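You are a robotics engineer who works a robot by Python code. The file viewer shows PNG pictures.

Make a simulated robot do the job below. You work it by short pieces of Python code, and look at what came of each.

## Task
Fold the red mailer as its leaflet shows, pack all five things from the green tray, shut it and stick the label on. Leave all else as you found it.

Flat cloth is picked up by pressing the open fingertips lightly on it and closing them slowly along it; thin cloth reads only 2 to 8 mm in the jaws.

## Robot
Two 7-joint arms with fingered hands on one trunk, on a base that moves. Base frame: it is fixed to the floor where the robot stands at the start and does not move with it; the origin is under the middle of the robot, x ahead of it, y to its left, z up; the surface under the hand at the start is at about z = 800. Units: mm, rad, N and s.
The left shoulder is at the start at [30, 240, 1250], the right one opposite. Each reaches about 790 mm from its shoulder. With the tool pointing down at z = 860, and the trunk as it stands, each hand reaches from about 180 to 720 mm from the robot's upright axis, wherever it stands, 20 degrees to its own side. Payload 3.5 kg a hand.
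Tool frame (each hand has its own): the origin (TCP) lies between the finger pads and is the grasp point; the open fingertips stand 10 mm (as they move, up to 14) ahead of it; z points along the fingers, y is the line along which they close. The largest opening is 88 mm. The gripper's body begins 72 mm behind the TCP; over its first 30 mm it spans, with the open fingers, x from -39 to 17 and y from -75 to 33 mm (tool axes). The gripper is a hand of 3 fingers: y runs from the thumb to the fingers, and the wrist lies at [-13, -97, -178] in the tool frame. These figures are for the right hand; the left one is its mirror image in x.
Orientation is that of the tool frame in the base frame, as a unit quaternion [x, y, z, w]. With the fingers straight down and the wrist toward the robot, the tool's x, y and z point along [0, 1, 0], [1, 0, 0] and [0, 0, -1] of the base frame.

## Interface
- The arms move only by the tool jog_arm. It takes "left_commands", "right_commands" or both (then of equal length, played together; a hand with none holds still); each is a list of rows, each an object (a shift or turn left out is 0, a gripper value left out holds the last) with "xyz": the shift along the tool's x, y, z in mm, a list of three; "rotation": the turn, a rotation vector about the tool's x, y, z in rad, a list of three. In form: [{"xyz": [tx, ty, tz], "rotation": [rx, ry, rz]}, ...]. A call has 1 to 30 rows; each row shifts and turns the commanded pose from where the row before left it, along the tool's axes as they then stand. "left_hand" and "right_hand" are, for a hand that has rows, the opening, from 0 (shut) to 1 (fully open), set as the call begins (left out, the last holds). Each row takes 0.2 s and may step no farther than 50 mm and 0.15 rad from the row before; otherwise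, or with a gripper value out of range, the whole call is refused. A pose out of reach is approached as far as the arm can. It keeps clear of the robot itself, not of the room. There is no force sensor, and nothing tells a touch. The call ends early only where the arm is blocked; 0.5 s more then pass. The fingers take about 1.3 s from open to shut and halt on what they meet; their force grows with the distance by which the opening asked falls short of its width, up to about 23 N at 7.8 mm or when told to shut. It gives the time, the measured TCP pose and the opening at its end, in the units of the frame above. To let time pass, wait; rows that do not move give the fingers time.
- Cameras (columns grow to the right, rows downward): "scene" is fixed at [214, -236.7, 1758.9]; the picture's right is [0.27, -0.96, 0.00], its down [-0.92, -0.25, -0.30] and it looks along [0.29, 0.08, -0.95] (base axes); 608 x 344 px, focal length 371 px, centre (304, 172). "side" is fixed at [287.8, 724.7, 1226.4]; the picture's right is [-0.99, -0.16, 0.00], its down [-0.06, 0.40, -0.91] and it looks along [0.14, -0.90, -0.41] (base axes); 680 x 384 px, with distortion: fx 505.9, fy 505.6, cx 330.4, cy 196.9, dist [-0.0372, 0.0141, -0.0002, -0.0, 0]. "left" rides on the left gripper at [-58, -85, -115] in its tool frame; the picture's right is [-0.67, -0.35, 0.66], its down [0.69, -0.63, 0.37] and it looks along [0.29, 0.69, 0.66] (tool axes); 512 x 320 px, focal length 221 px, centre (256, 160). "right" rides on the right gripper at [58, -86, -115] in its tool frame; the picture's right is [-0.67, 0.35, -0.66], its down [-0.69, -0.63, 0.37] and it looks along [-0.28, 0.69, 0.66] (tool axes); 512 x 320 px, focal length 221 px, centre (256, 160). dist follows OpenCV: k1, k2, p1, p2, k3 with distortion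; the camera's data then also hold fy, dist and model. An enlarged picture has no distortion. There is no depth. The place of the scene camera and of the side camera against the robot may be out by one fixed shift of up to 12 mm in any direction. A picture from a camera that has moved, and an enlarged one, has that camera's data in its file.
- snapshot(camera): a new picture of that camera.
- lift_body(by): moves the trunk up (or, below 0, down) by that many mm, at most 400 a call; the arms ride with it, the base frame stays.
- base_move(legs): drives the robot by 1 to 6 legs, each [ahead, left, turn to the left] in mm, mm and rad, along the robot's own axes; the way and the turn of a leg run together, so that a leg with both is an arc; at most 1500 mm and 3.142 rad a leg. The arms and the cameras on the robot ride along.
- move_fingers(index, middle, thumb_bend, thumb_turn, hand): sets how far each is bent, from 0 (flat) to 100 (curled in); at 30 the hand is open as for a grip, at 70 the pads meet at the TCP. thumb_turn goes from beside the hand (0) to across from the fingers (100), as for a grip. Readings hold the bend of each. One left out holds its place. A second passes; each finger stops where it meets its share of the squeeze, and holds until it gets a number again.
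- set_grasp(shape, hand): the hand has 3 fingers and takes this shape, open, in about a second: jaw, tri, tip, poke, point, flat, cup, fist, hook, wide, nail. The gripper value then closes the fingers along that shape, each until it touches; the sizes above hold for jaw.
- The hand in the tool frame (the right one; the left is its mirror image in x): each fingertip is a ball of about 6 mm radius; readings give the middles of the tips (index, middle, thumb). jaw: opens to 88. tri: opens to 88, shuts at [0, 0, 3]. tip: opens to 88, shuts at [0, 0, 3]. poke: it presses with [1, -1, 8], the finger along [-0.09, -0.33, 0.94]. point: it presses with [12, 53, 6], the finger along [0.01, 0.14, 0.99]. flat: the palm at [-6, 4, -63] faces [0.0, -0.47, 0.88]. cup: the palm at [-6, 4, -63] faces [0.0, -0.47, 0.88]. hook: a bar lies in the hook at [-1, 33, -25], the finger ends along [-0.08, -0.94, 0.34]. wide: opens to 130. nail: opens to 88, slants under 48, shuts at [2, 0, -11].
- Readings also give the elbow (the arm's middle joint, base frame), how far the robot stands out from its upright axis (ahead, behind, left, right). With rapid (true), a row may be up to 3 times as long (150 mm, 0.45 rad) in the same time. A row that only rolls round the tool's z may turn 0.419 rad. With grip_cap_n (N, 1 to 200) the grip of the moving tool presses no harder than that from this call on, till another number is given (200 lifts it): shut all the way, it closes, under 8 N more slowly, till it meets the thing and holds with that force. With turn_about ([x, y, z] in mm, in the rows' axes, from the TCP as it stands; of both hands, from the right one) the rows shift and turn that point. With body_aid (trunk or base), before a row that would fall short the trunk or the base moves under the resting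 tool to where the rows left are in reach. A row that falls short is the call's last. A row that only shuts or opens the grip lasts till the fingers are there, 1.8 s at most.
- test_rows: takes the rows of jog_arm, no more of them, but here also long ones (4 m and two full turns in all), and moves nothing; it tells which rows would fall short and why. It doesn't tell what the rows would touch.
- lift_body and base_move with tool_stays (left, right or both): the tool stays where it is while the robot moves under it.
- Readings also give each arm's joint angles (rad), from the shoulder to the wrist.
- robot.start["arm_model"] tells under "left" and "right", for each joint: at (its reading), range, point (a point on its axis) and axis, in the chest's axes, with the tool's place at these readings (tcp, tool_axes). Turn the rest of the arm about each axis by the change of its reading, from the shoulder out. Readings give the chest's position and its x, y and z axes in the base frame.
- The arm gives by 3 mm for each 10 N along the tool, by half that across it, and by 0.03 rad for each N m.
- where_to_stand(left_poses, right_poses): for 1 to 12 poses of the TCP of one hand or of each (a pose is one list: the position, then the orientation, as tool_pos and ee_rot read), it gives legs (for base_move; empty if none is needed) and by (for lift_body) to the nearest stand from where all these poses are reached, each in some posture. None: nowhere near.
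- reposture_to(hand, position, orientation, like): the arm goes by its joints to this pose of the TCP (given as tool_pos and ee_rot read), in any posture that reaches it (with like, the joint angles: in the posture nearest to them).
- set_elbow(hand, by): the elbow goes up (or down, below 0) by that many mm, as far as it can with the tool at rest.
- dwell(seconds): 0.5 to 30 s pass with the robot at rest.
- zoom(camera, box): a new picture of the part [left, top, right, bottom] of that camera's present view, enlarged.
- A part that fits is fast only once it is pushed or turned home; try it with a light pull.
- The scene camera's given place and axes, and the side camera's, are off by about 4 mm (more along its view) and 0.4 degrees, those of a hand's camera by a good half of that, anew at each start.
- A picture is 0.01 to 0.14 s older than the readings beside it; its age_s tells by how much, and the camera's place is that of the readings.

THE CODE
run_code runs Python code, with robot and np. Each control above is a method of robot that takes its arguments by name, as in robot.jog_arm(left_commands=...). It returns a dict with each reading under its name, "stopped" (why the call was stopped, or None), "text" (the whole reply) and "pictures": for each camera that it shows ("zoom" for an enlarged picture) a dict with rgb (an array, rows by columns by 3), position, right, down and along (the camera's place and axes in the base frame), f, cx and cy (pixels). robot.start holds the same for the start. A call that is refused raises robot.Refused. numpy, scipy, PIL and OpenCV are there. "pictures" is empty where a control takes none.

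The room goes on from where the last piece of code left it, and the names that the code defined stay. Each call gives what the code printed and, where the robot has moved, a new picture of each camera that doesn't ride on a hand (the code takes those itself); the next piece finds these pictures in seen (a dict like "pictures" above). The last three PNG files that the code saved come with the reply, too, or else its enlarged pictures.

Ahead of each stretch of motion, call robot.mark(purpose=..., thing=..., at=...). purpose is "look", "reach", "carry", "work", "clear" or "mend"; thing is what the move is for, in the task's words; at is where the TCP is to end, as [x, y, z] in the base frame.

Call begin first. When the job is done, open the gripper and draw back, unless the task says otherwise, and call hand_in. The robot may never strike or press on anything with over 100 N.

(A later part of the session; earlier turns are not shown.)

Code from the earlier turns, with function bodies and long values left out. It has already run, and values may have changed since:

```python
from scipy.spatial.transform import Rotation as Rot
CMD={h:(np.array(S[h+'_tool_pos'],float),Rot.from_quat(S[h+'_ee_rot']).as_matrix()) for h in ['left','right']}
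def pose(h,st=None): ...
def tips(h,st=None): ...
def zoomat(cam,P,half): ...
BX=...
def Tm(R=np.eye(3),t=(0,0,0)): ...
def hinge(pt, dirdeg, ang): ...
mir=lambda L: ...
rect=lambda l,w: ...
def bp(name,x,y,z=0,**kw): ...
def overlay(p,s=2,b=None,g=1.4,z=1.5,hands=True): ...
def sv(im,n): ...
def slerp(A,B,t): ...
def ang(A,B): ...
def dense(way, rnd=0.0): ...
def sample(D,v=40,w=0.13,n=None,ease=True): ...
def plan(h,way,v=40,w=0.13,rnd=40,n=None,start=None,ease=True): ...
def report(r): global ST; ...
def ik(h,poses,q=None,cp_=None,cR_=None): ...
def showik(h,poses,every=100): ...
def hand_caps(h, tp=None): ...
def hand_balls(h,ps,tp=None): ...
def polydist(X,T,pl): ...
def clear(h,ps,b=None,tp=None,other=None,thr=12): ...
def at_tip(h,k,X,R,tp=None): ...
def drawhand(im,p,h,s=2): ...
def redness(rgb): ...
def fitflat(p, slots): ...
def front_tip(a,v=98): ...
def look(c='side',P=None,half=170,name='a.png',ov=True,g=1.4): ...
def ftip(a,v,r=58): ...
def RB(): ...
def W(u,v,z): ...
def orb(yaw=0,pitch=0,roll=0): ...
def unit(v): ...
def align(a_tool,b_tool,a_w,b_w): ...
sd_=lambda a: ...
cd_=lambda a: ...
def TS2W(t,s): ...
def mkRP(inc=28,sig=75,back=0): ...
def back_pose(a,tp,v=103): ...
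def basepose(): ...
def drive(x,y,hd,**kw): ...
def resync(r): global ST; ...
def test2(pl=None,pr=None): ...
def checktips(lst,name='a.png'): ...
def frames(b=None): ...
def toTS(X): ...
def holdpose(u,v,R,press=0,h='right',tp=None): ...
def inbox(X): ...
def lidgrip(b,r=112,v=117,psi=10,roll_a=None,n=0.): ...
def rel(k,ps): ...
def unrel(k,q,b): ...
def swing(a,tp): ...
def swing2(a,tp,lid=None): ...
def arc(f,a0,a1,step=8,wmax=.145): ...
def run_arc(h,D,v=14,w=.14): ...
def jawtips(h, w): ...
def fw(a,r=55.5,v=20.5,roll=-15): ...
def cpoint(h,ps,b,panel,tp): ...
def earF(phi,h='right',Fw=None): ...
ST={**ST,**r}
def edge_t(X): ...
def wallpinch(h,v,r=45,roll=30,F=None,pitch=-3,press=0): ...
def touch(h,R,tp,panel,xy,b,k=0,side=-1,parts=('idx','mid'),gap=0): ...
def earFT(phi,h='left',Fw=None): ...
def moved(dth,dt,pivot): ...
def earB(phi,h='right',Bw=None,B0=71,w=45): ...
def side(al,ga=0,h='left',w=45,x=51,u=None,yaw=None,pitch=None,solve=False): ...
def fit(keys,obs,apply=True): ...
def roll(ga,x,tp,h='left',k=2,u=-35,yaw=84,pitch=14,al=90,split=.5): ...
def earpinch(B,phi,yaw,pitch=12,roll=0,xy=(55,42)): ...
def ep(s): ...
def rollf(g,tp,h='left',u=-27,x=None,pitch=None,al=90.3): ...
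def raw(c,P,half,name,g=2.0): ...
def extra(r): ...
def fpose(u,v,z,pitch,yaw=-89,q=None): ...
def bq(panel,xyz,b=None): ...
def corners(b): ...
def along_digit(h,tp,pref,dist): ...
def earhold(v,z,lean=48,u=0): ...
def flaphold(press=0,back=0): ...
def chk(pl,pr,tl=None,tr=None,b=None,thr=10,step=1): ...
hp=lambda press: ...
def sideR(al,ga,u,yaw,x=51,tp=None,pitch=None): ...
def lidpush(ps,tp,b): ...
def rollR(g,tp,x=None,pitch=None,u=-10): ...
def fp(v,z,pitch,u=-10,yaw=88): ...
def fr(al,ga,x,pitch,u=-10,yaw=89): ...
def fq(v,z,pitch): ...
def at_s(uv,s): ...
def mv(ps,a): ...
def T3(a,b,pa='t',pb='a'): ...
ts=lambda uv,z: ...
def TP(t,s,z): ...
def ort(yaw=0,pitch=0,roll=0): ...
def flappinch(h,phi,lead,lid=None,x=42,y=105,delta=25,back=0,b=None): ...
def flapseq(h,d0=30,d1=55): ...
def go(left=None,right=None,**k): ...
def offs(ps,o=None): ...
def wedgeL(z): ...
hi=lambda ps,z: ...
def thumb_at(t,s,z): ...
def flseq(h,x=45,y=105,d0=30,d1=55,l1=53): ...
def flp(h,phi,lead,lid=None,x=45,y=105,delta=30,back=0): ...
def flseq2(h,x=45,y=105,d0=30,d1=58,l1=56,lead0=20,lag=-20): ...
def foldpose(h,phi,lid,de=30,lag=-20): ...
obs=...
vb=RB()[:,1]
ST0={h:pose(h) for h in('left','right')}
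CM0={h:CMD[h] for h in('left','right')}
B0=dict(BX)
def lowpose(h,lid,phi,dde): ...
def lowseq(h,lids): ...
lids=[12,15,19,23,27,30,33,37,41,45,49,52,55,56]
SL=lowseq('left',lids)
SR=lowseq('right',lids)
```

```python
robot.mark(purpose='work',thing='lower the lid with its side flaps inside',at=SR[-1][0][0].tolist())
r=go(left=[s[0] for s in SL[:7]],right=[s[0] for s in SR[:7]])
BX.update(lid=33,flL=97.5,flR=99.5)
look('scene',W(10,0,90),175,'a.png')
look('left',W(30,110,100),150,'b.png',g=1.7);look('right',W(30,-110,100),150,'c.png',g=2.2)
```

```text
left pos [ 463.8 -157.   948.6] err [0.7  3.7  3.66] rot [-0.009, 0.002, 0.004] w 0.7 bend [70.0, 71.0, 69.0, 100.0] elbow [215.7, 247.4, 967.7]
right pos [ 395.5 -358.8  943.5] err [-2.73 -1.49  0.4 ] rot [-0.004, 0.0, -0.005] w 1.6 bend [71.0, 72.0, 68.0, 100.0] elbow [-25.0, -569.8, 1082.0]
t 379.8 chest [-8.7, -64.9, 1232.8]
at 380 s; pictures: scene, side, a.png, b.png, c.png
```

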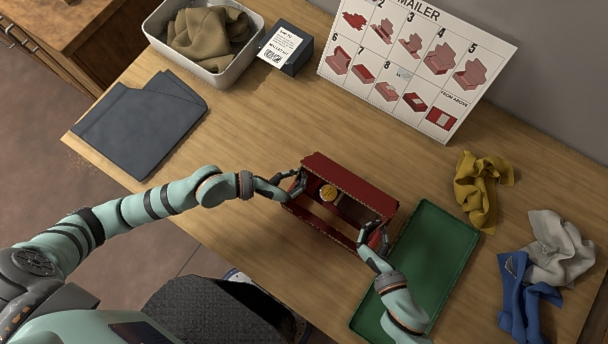

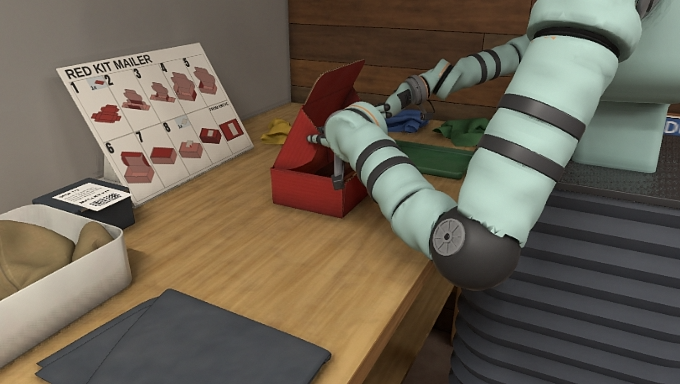

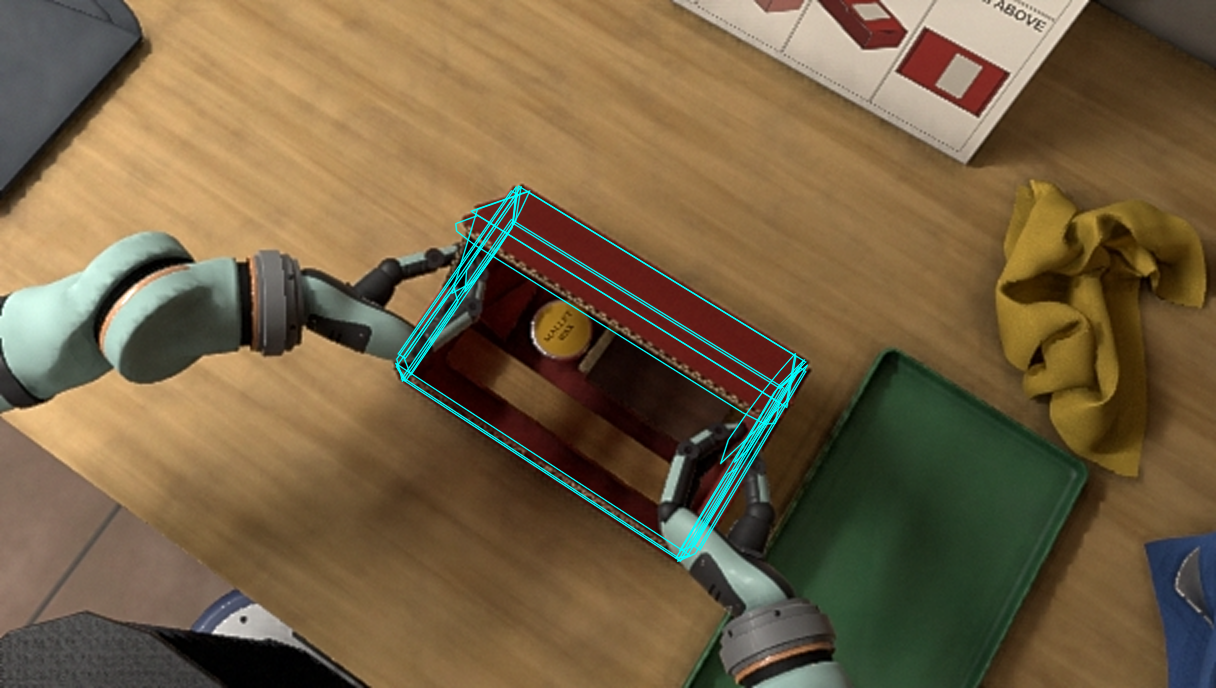

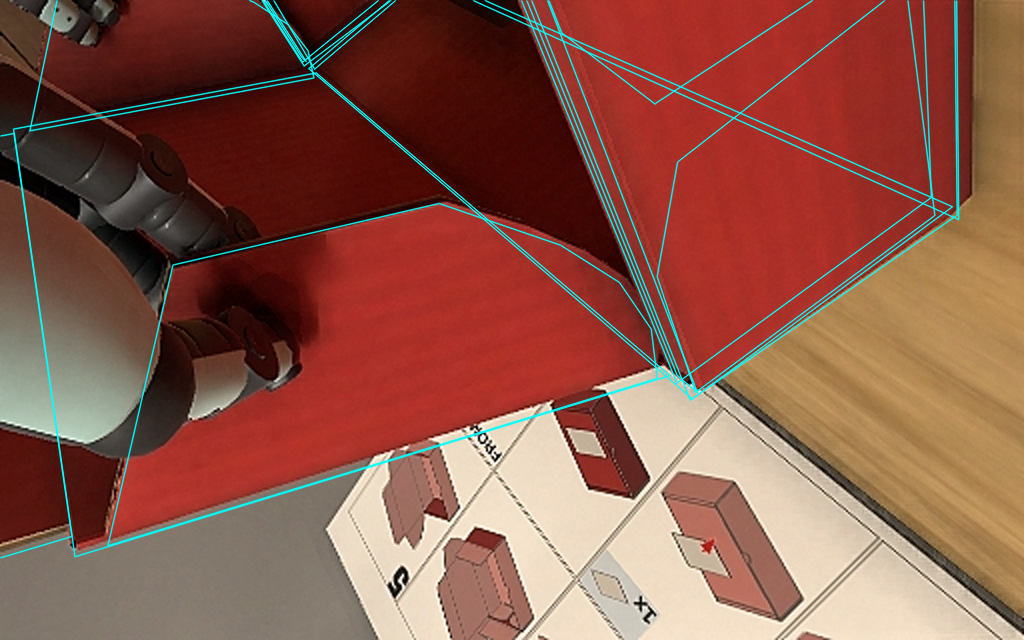

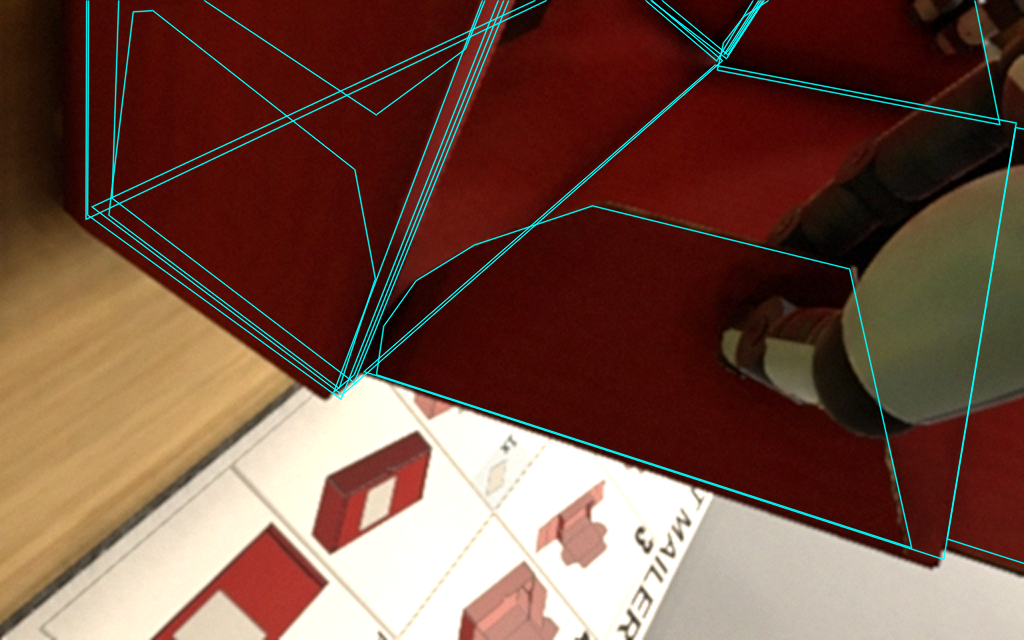

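```python
dl=np.array([0,-1.0,-1.5])
r=go(left=[offs(s[0],dl) for s in SL[7:]],right=[s[0] for s in SR[7:]])
BX.update(lid=56)
look('scene',W(0,0,90),175,'a.png',ov=False)
look('left',W(0,110,90),170,'b.png',g=1.7,ov=False);look('right',W(0,-110,90),170,'c.png',g=2.2,ov=False)
```

```text
left pos [ 444.1 -153.8  904.9] err [1.03 1.43 2.24] rot [-0.014, -0.005, 0.001] w 0.8 bend [70.0, 71.0, 69.0, 100.0] elbow [201.1, 269.1, 971.3]
right pos [ 376.7 -352.6  902.4] err [-3.27 -1.19  0.92] rot [-0.001, -0.002, -0.006] w 1.2 bend [71.0, 72.0, 68.0, 100.0] elbow [-64.5, -525.1, 1024.6]
t 381.7 chest [-9.2, -64.6, 1232.8]
at 382 s; pictures: scene, side, a.png, b.png, c.png
```

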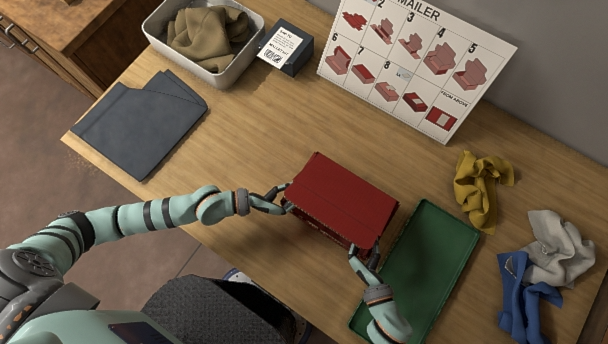

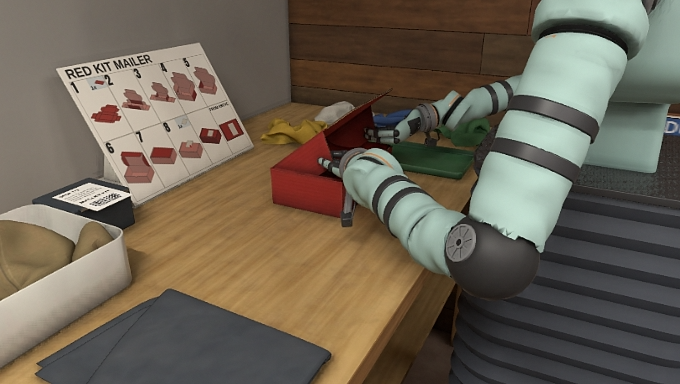

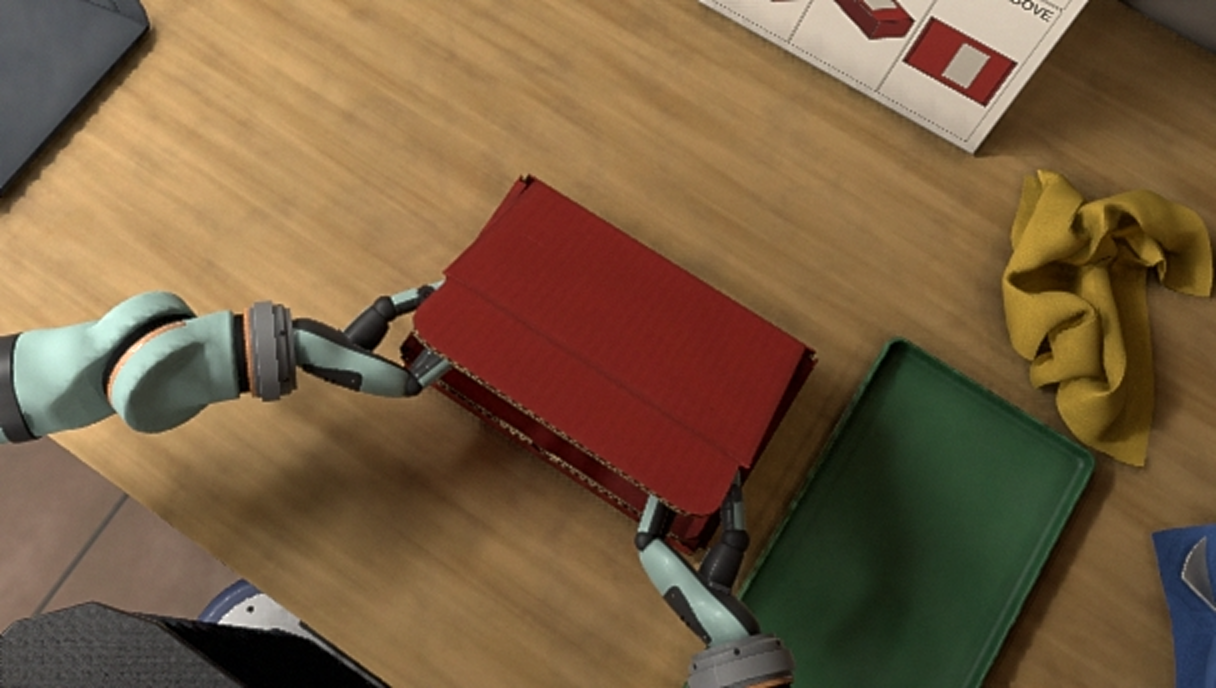

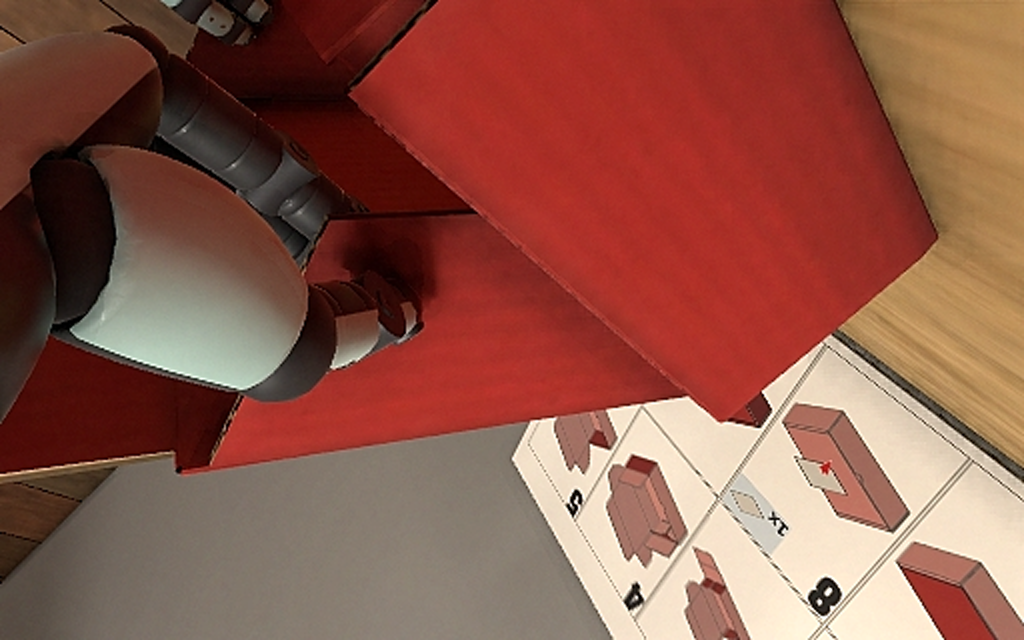

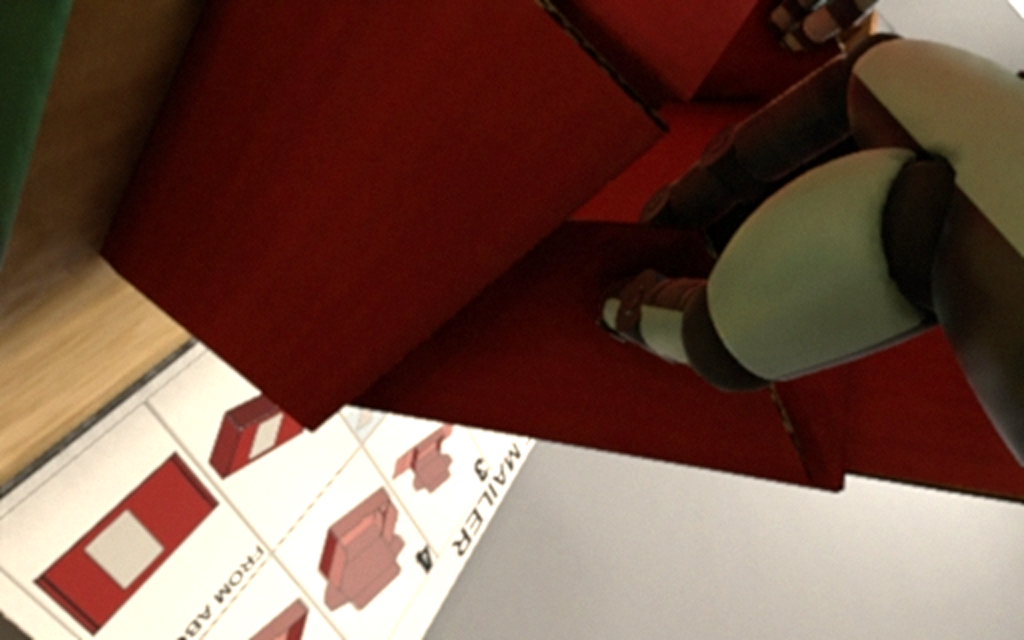

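```python
robot.mark(purpose='clear',thing="lid's side flaps",at=pose('right')[0].tolist())
r=go(left=[offs(CMD['left'],2*vb),offs(CMD['left'],4*vb),offs(CMD['left'],5*vb)],right=[offs(CMD['right'],-3*vb),offs(CMD['right'],-6*vb),offs(CMD['right'],-8*vb)],lh=28/88,rh=28/88)
look('scene',W(0,0,90),175,'a.png',ov=False)
look('side',W(0,0,110),175,'b.png',ov=False)
look('left',W(0,110,90),170,'c.png',g=1.7,ov=False)
```

```text
left pos [ 445.4 -148.6  905. ] err [0.8  1.88 2.34] rot [-0.007, -0.001, -0.002] w 17.3 bend [61.0, 62.0, 61.0, 100.0] elbow [202.9, 271.6, 972.5]
right pos [ 376.7 -360.5  900.6] err [-0.81 -1.47 -0.88] rot [0.002, 0.004, -0.006] w 18.8 bend [61.0, 64.0, 60.0, 100.0] elbow [-66.0, -525.4, 1029.2]
t 382.7 chest [-8.3, -65.2, 1232.8]
at 383 s; pictures: scene, side, a.png, b.png, c.png
```

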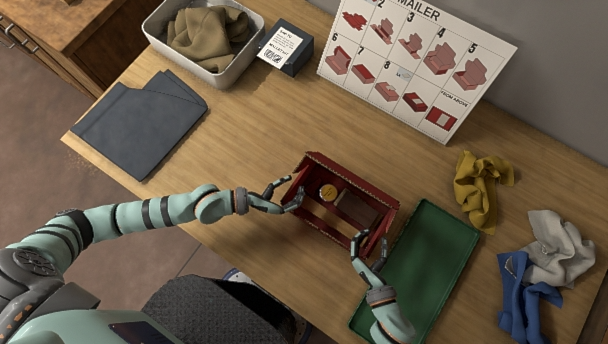

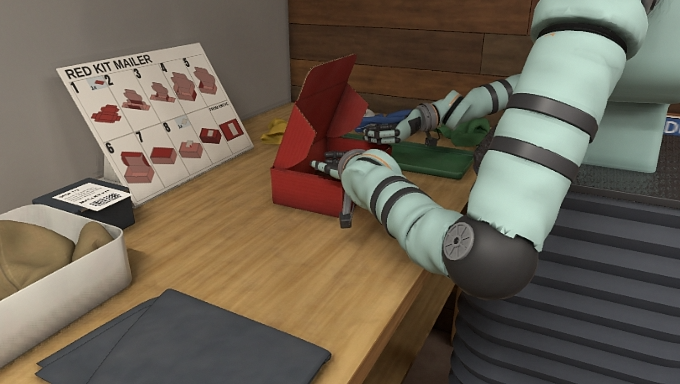

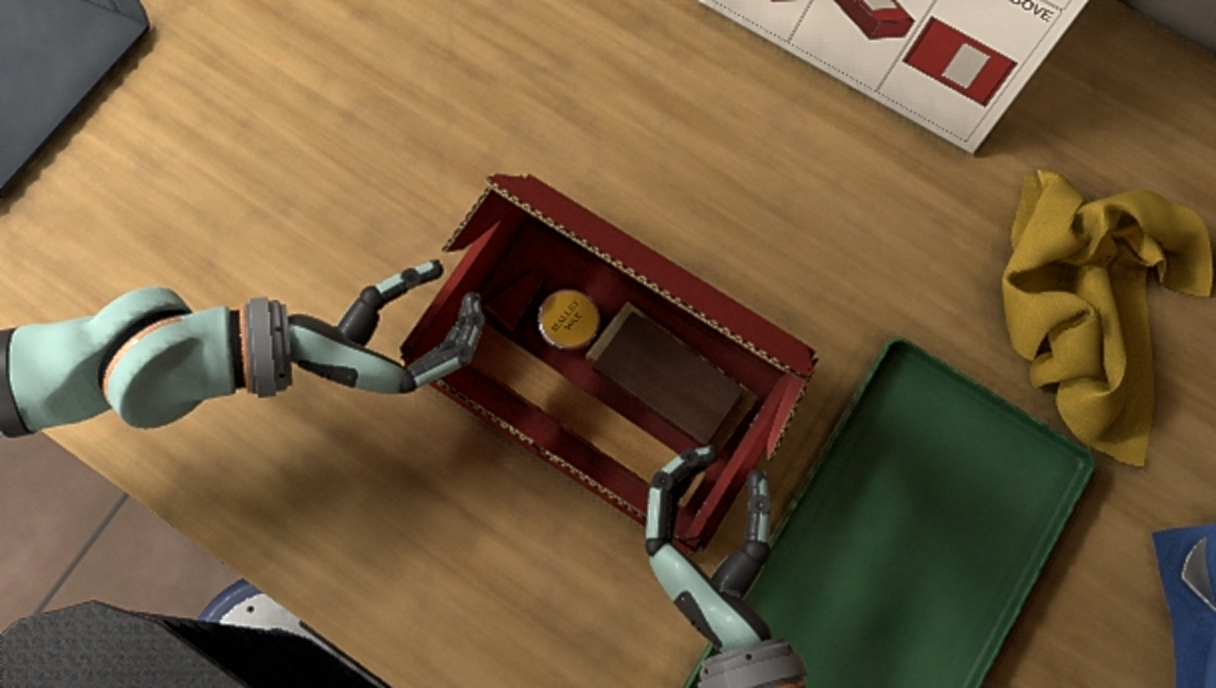

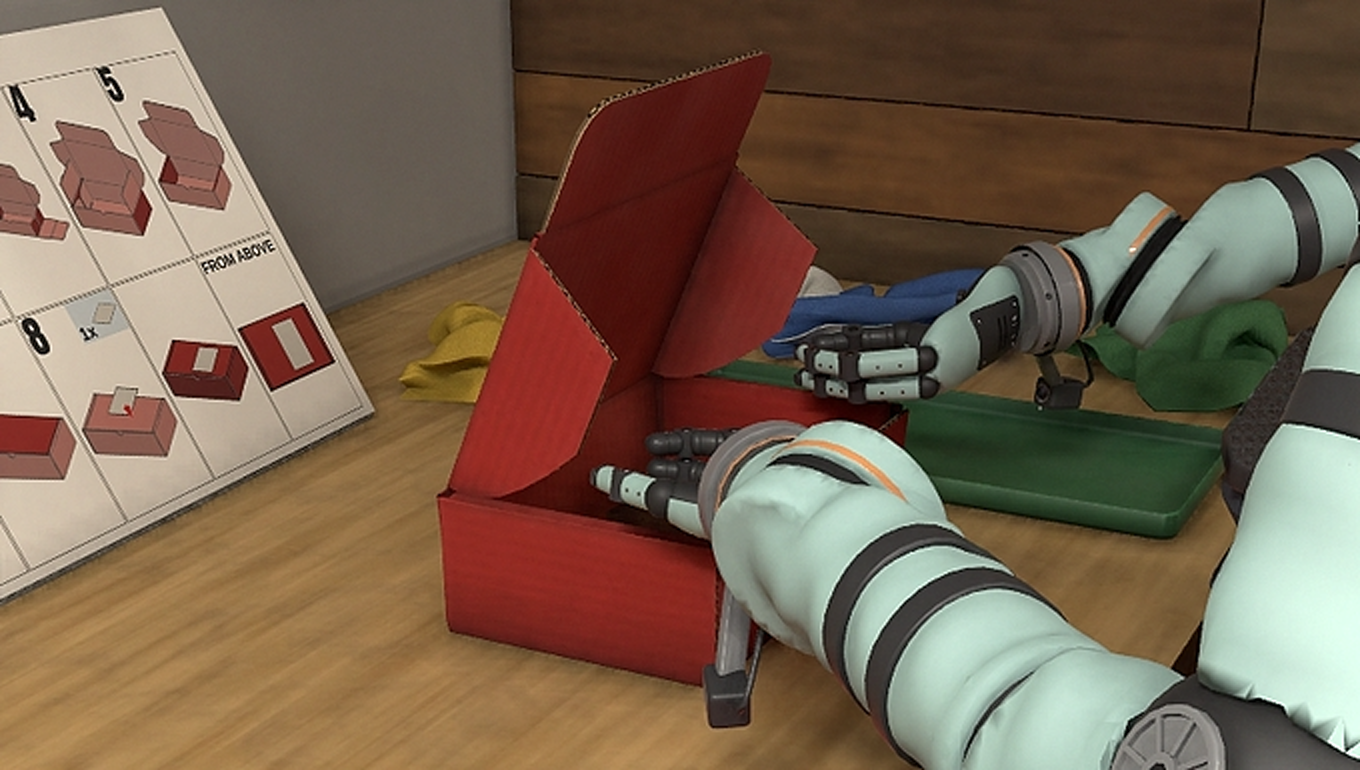

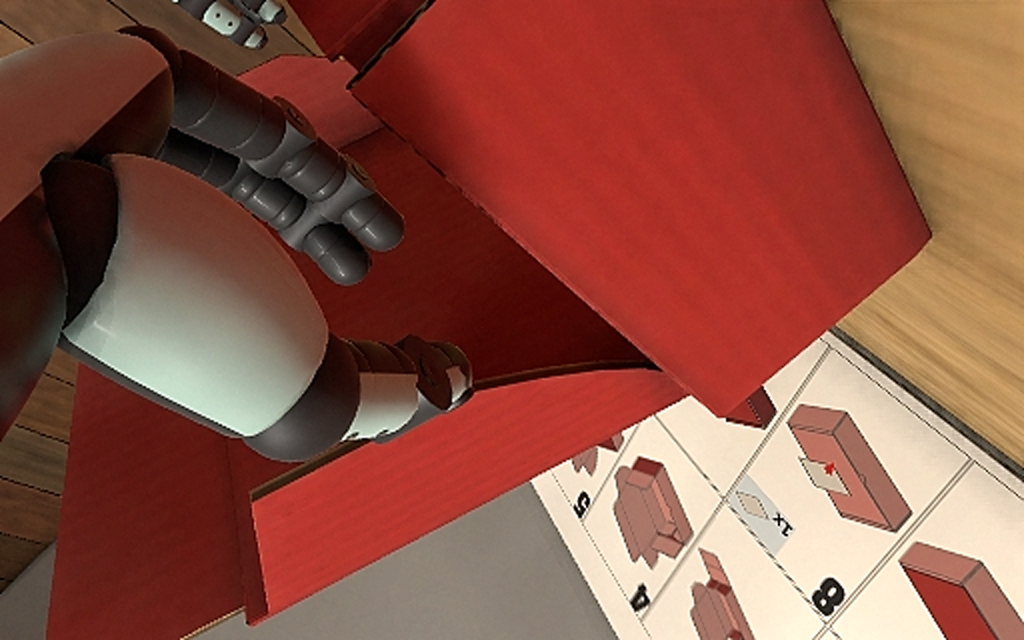

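```python
look('scene',W(20,0,110),175,'a.png',ov=False)
look('side',W(30,0,150),160,'b.png',ov=False)
raw('side',W(60,112,85),40,'c.png',g=1.6)
```

```text
at 383 s; pictures: a.png, b.png, c.png
```

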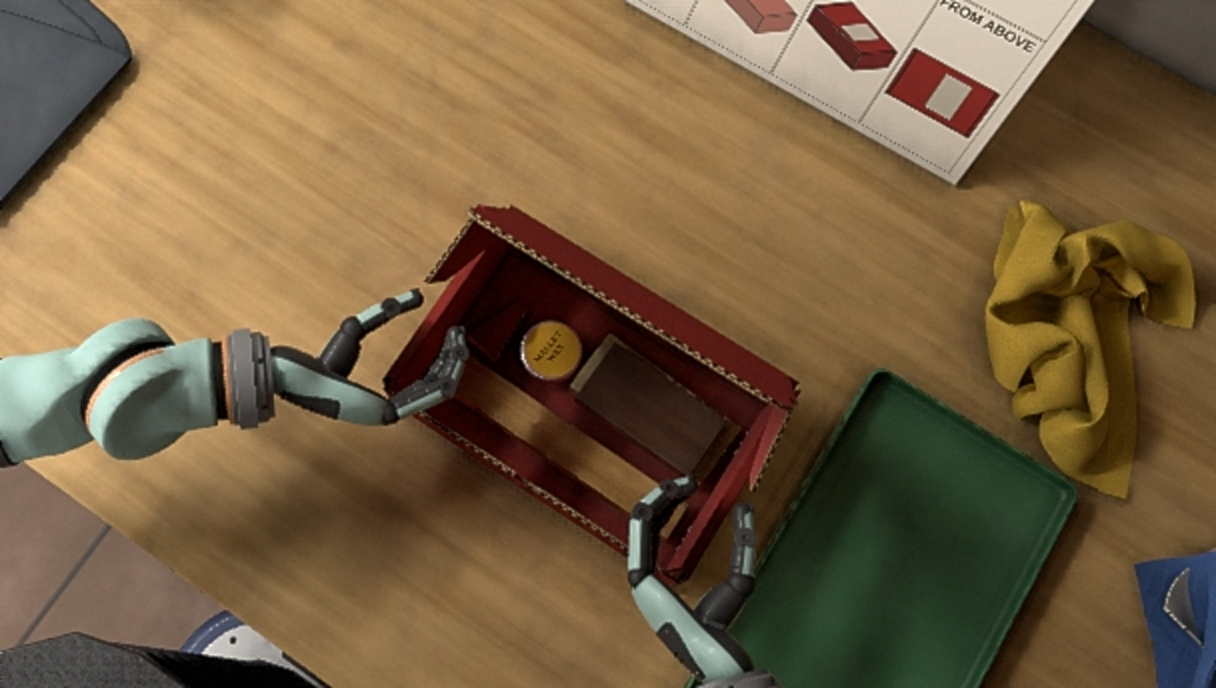

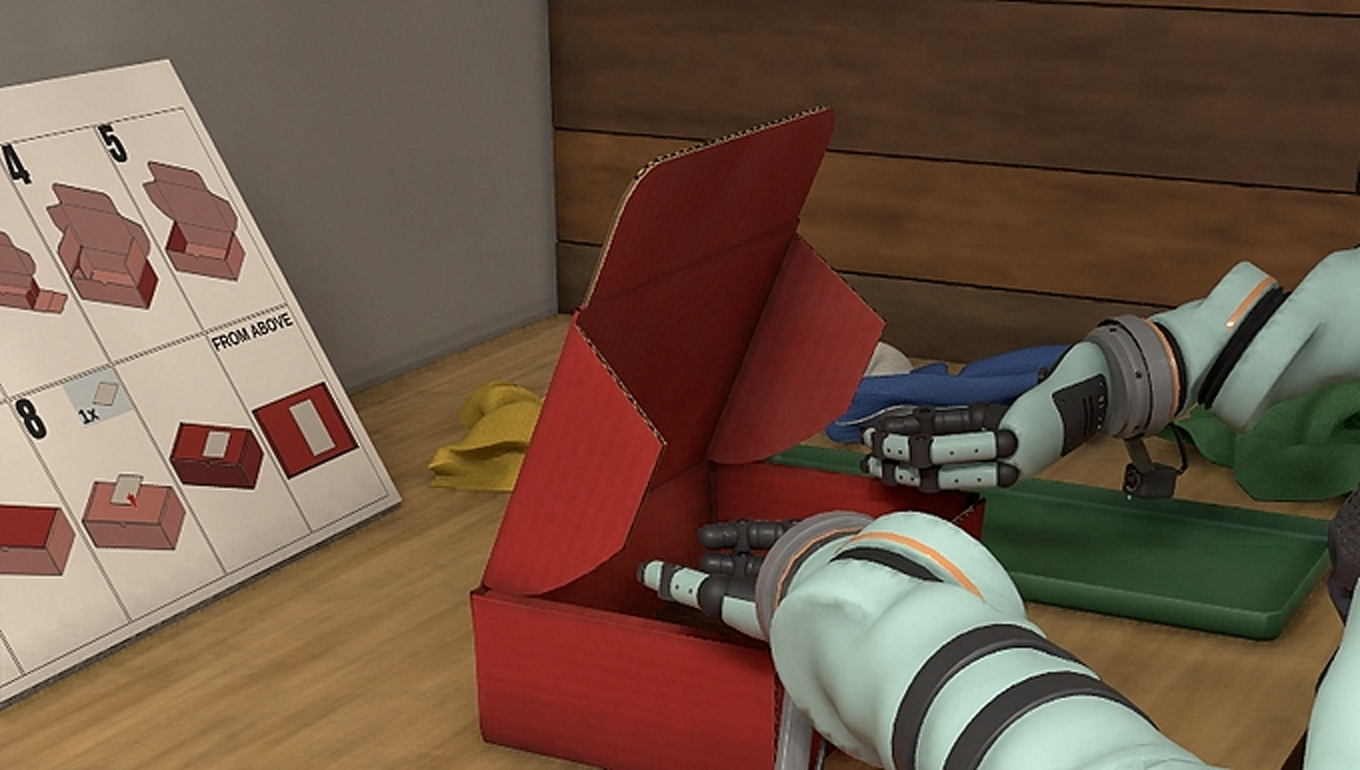

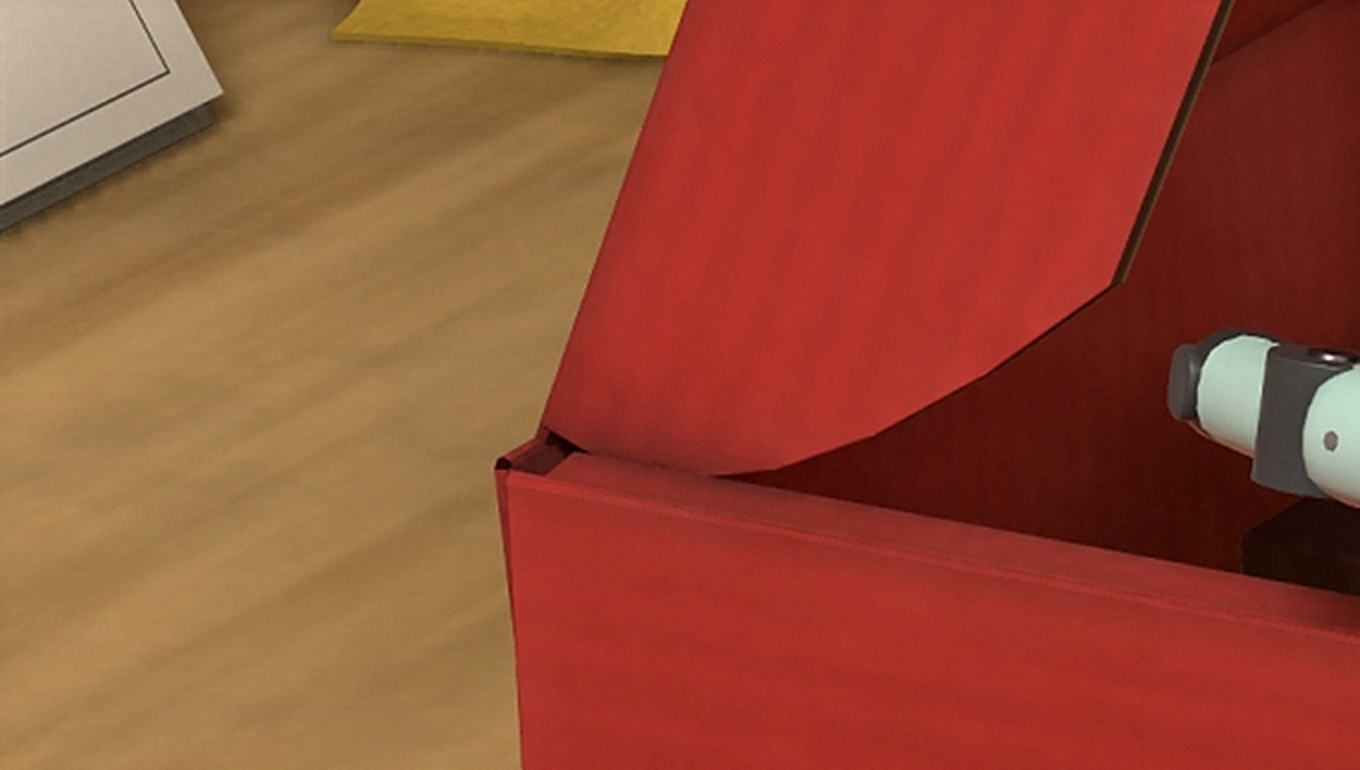

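```python
raw('side',W(60,-112,85),45,'d.png',g=1.8)
raw('left',W(55,-112,85),70,'e.png',g=2.2)
raw('right',W(55,112,85),70,'f.png',g=3)
```

```text
at 383 s; pictures: d.png, e.png, f.png
```

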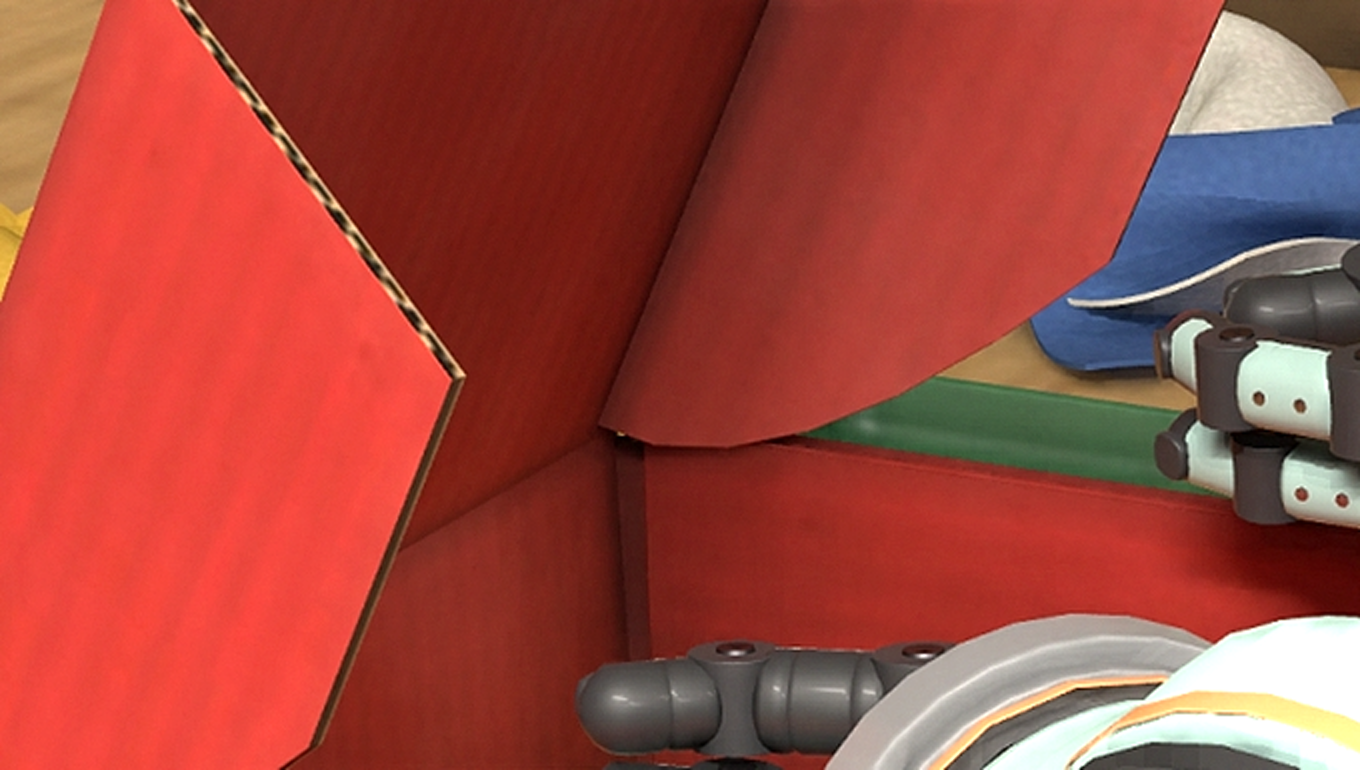

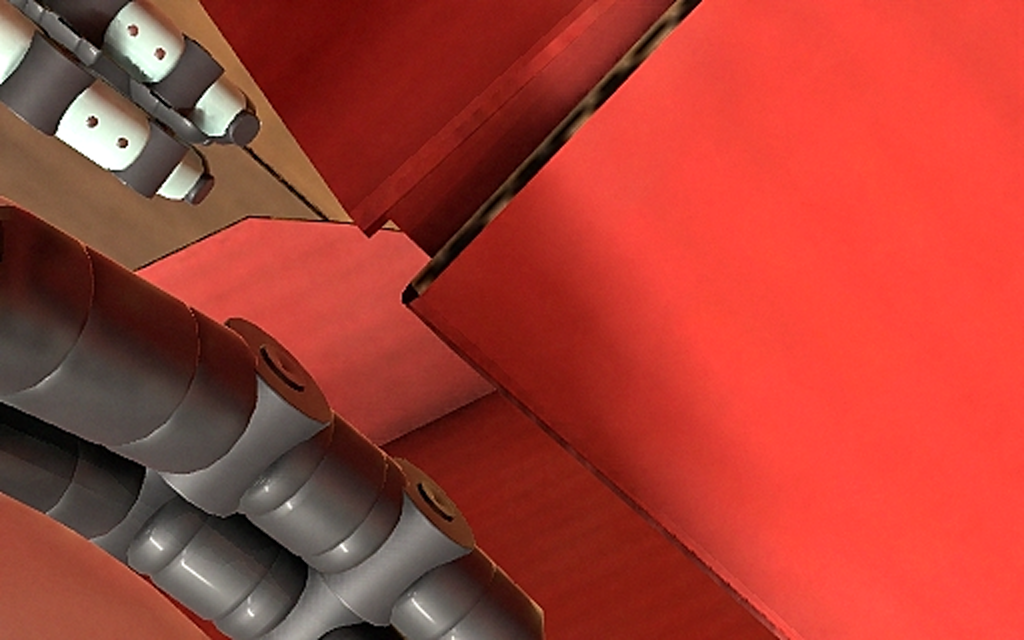

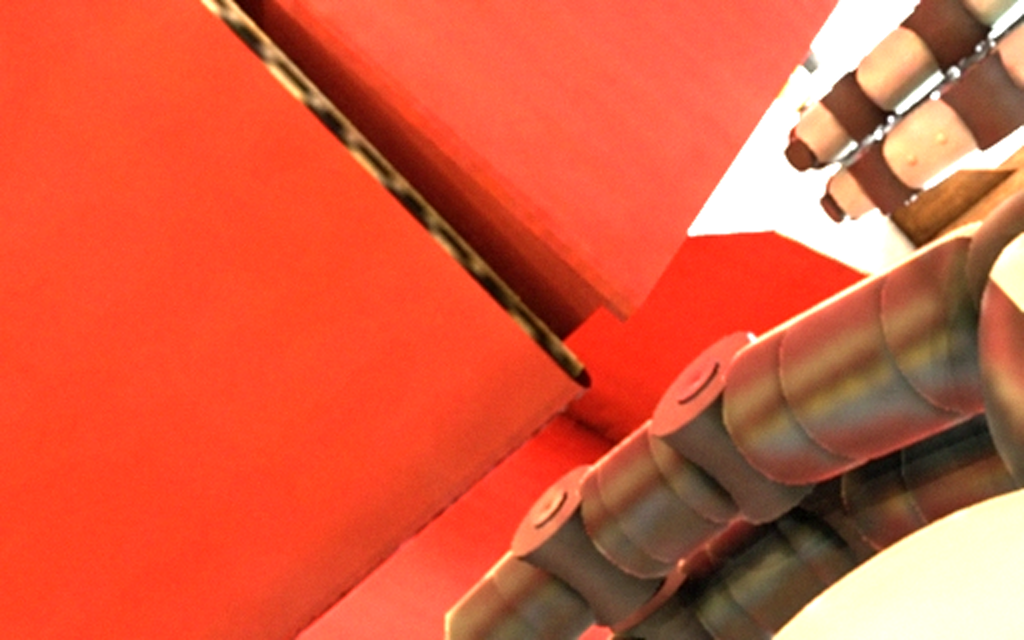

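```python
obs=[('b','flL',(63,-120,0),(665,442)),('b','flL',(63,-64,0),(623,547)),('b','flR',(63,120,1.5),(886,324)),('b','flR',(63,64,1.5),(847,412)),('b','lid',(150,112.5,-1.5),(576,312)),('b','lid',(150,-112.5,0),(799,219)),
('b','oL',(74,-77.5,-1.5),(471,594)),('b','base',(77.5,124.2,-1.5),(483,740)),
('a','flL',(63,-120,0),(428,281)),('a','flR',(63,120,0),(752,489)),('a','oL',(74,77.5,-1.5),(385,383)),('a','oR',(74,-77.5,-1.5),(683,580)),('a','oR',(74,77.5,-1.5),(801,387))]
BX['lid']=29
fit(['x','y','th','lid','flL','flR','B'],obs)
look('scene',W(20,0,110),175,'a.png');look('side',W(30,0,150),160,'b.png')
print(ST['left_width'],ST['right_width'],inbox(pose('left')[0]),inbox(pose('right')[0]))
```

```text
{'x': 439.0, 'y': -266.5, 'th': -0.32, 'lid': 24.9, 'flL': 82.2, 'flR': 81.4, 'B': 87.2} res mm [0.4 0.9 0.8 1.2 2.1 0.2 1.4 1.5 0.8 0.9 3.7 3.5 3.4]
17.3 18.8 [-31.02 113.91 105.  ] [ -29.57 -108.84  100.6 ]
at 383 s; pictures: a.png, b.png
```

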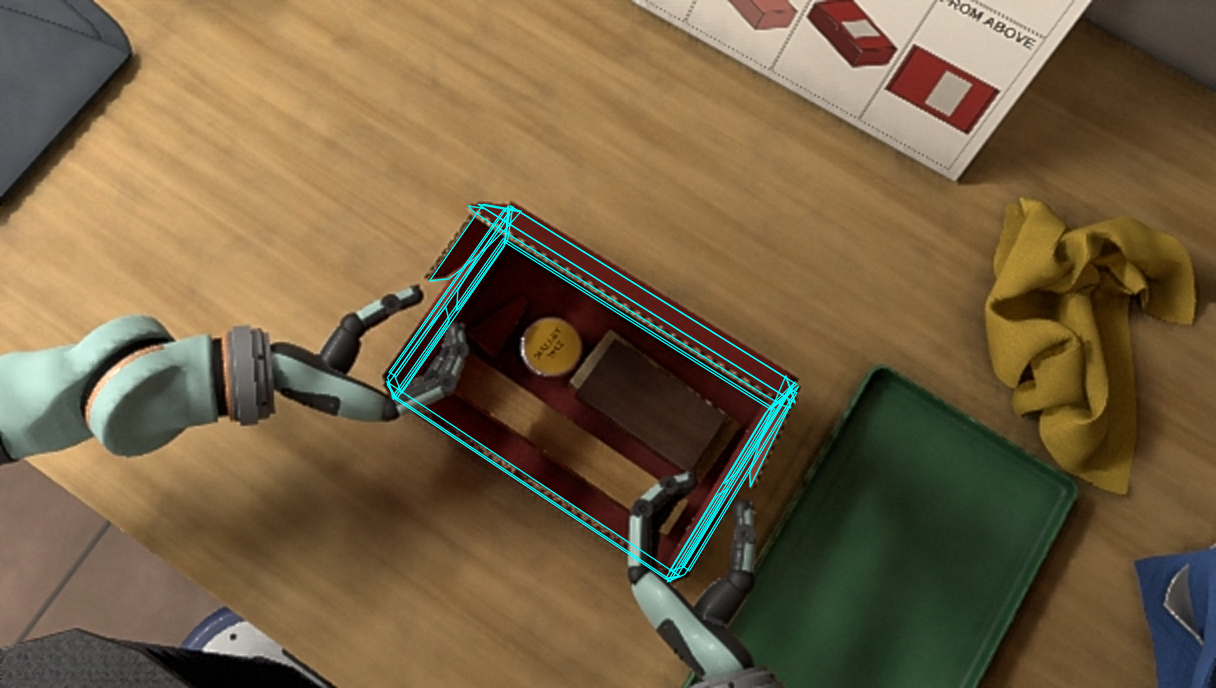

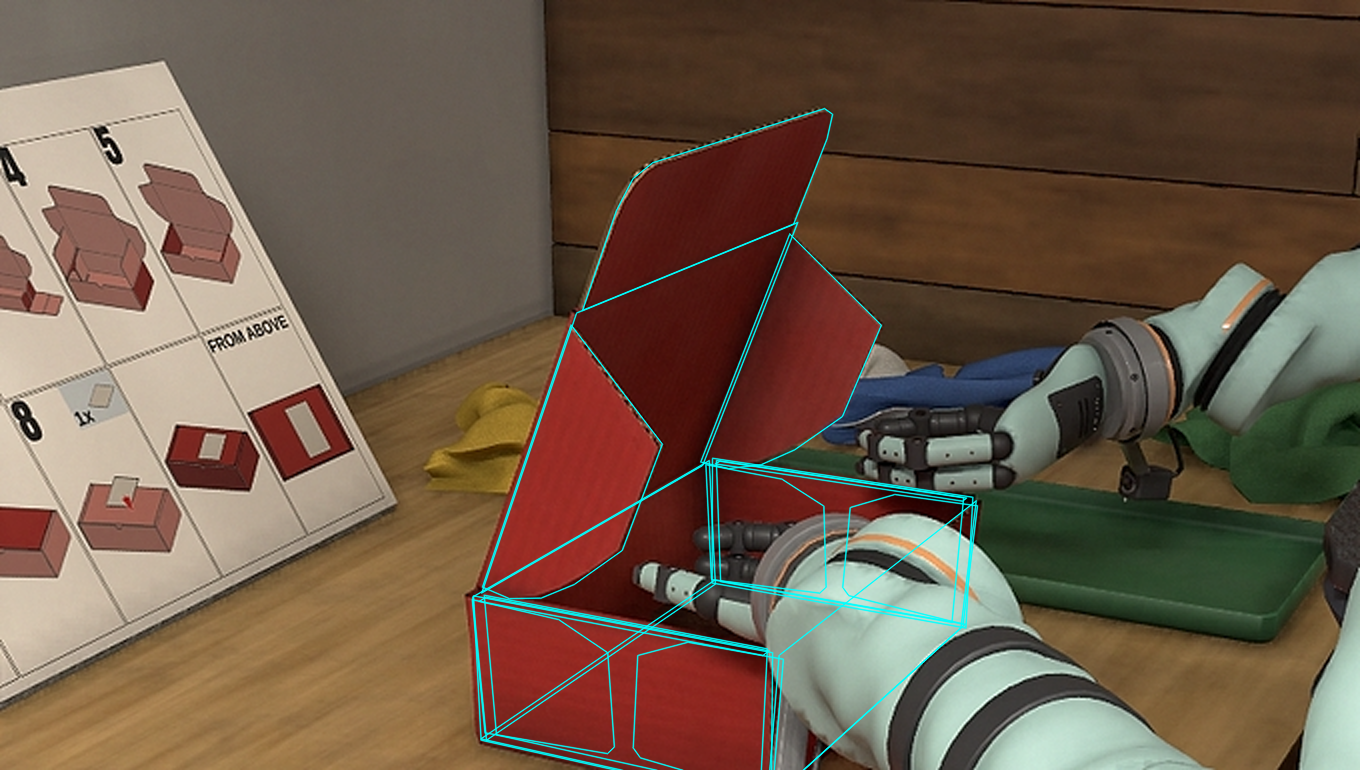

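```python
raw('side',tips('right')[0],40,'a.png',g=1.6)
raw('side',tips('left')[2],40,'b.png',g=1.6)
raw('scene',tips('right')[0],50,'c.png',g=1.8)
```

```text
at 383 s; pictures: a.png, b.png, c.png
```

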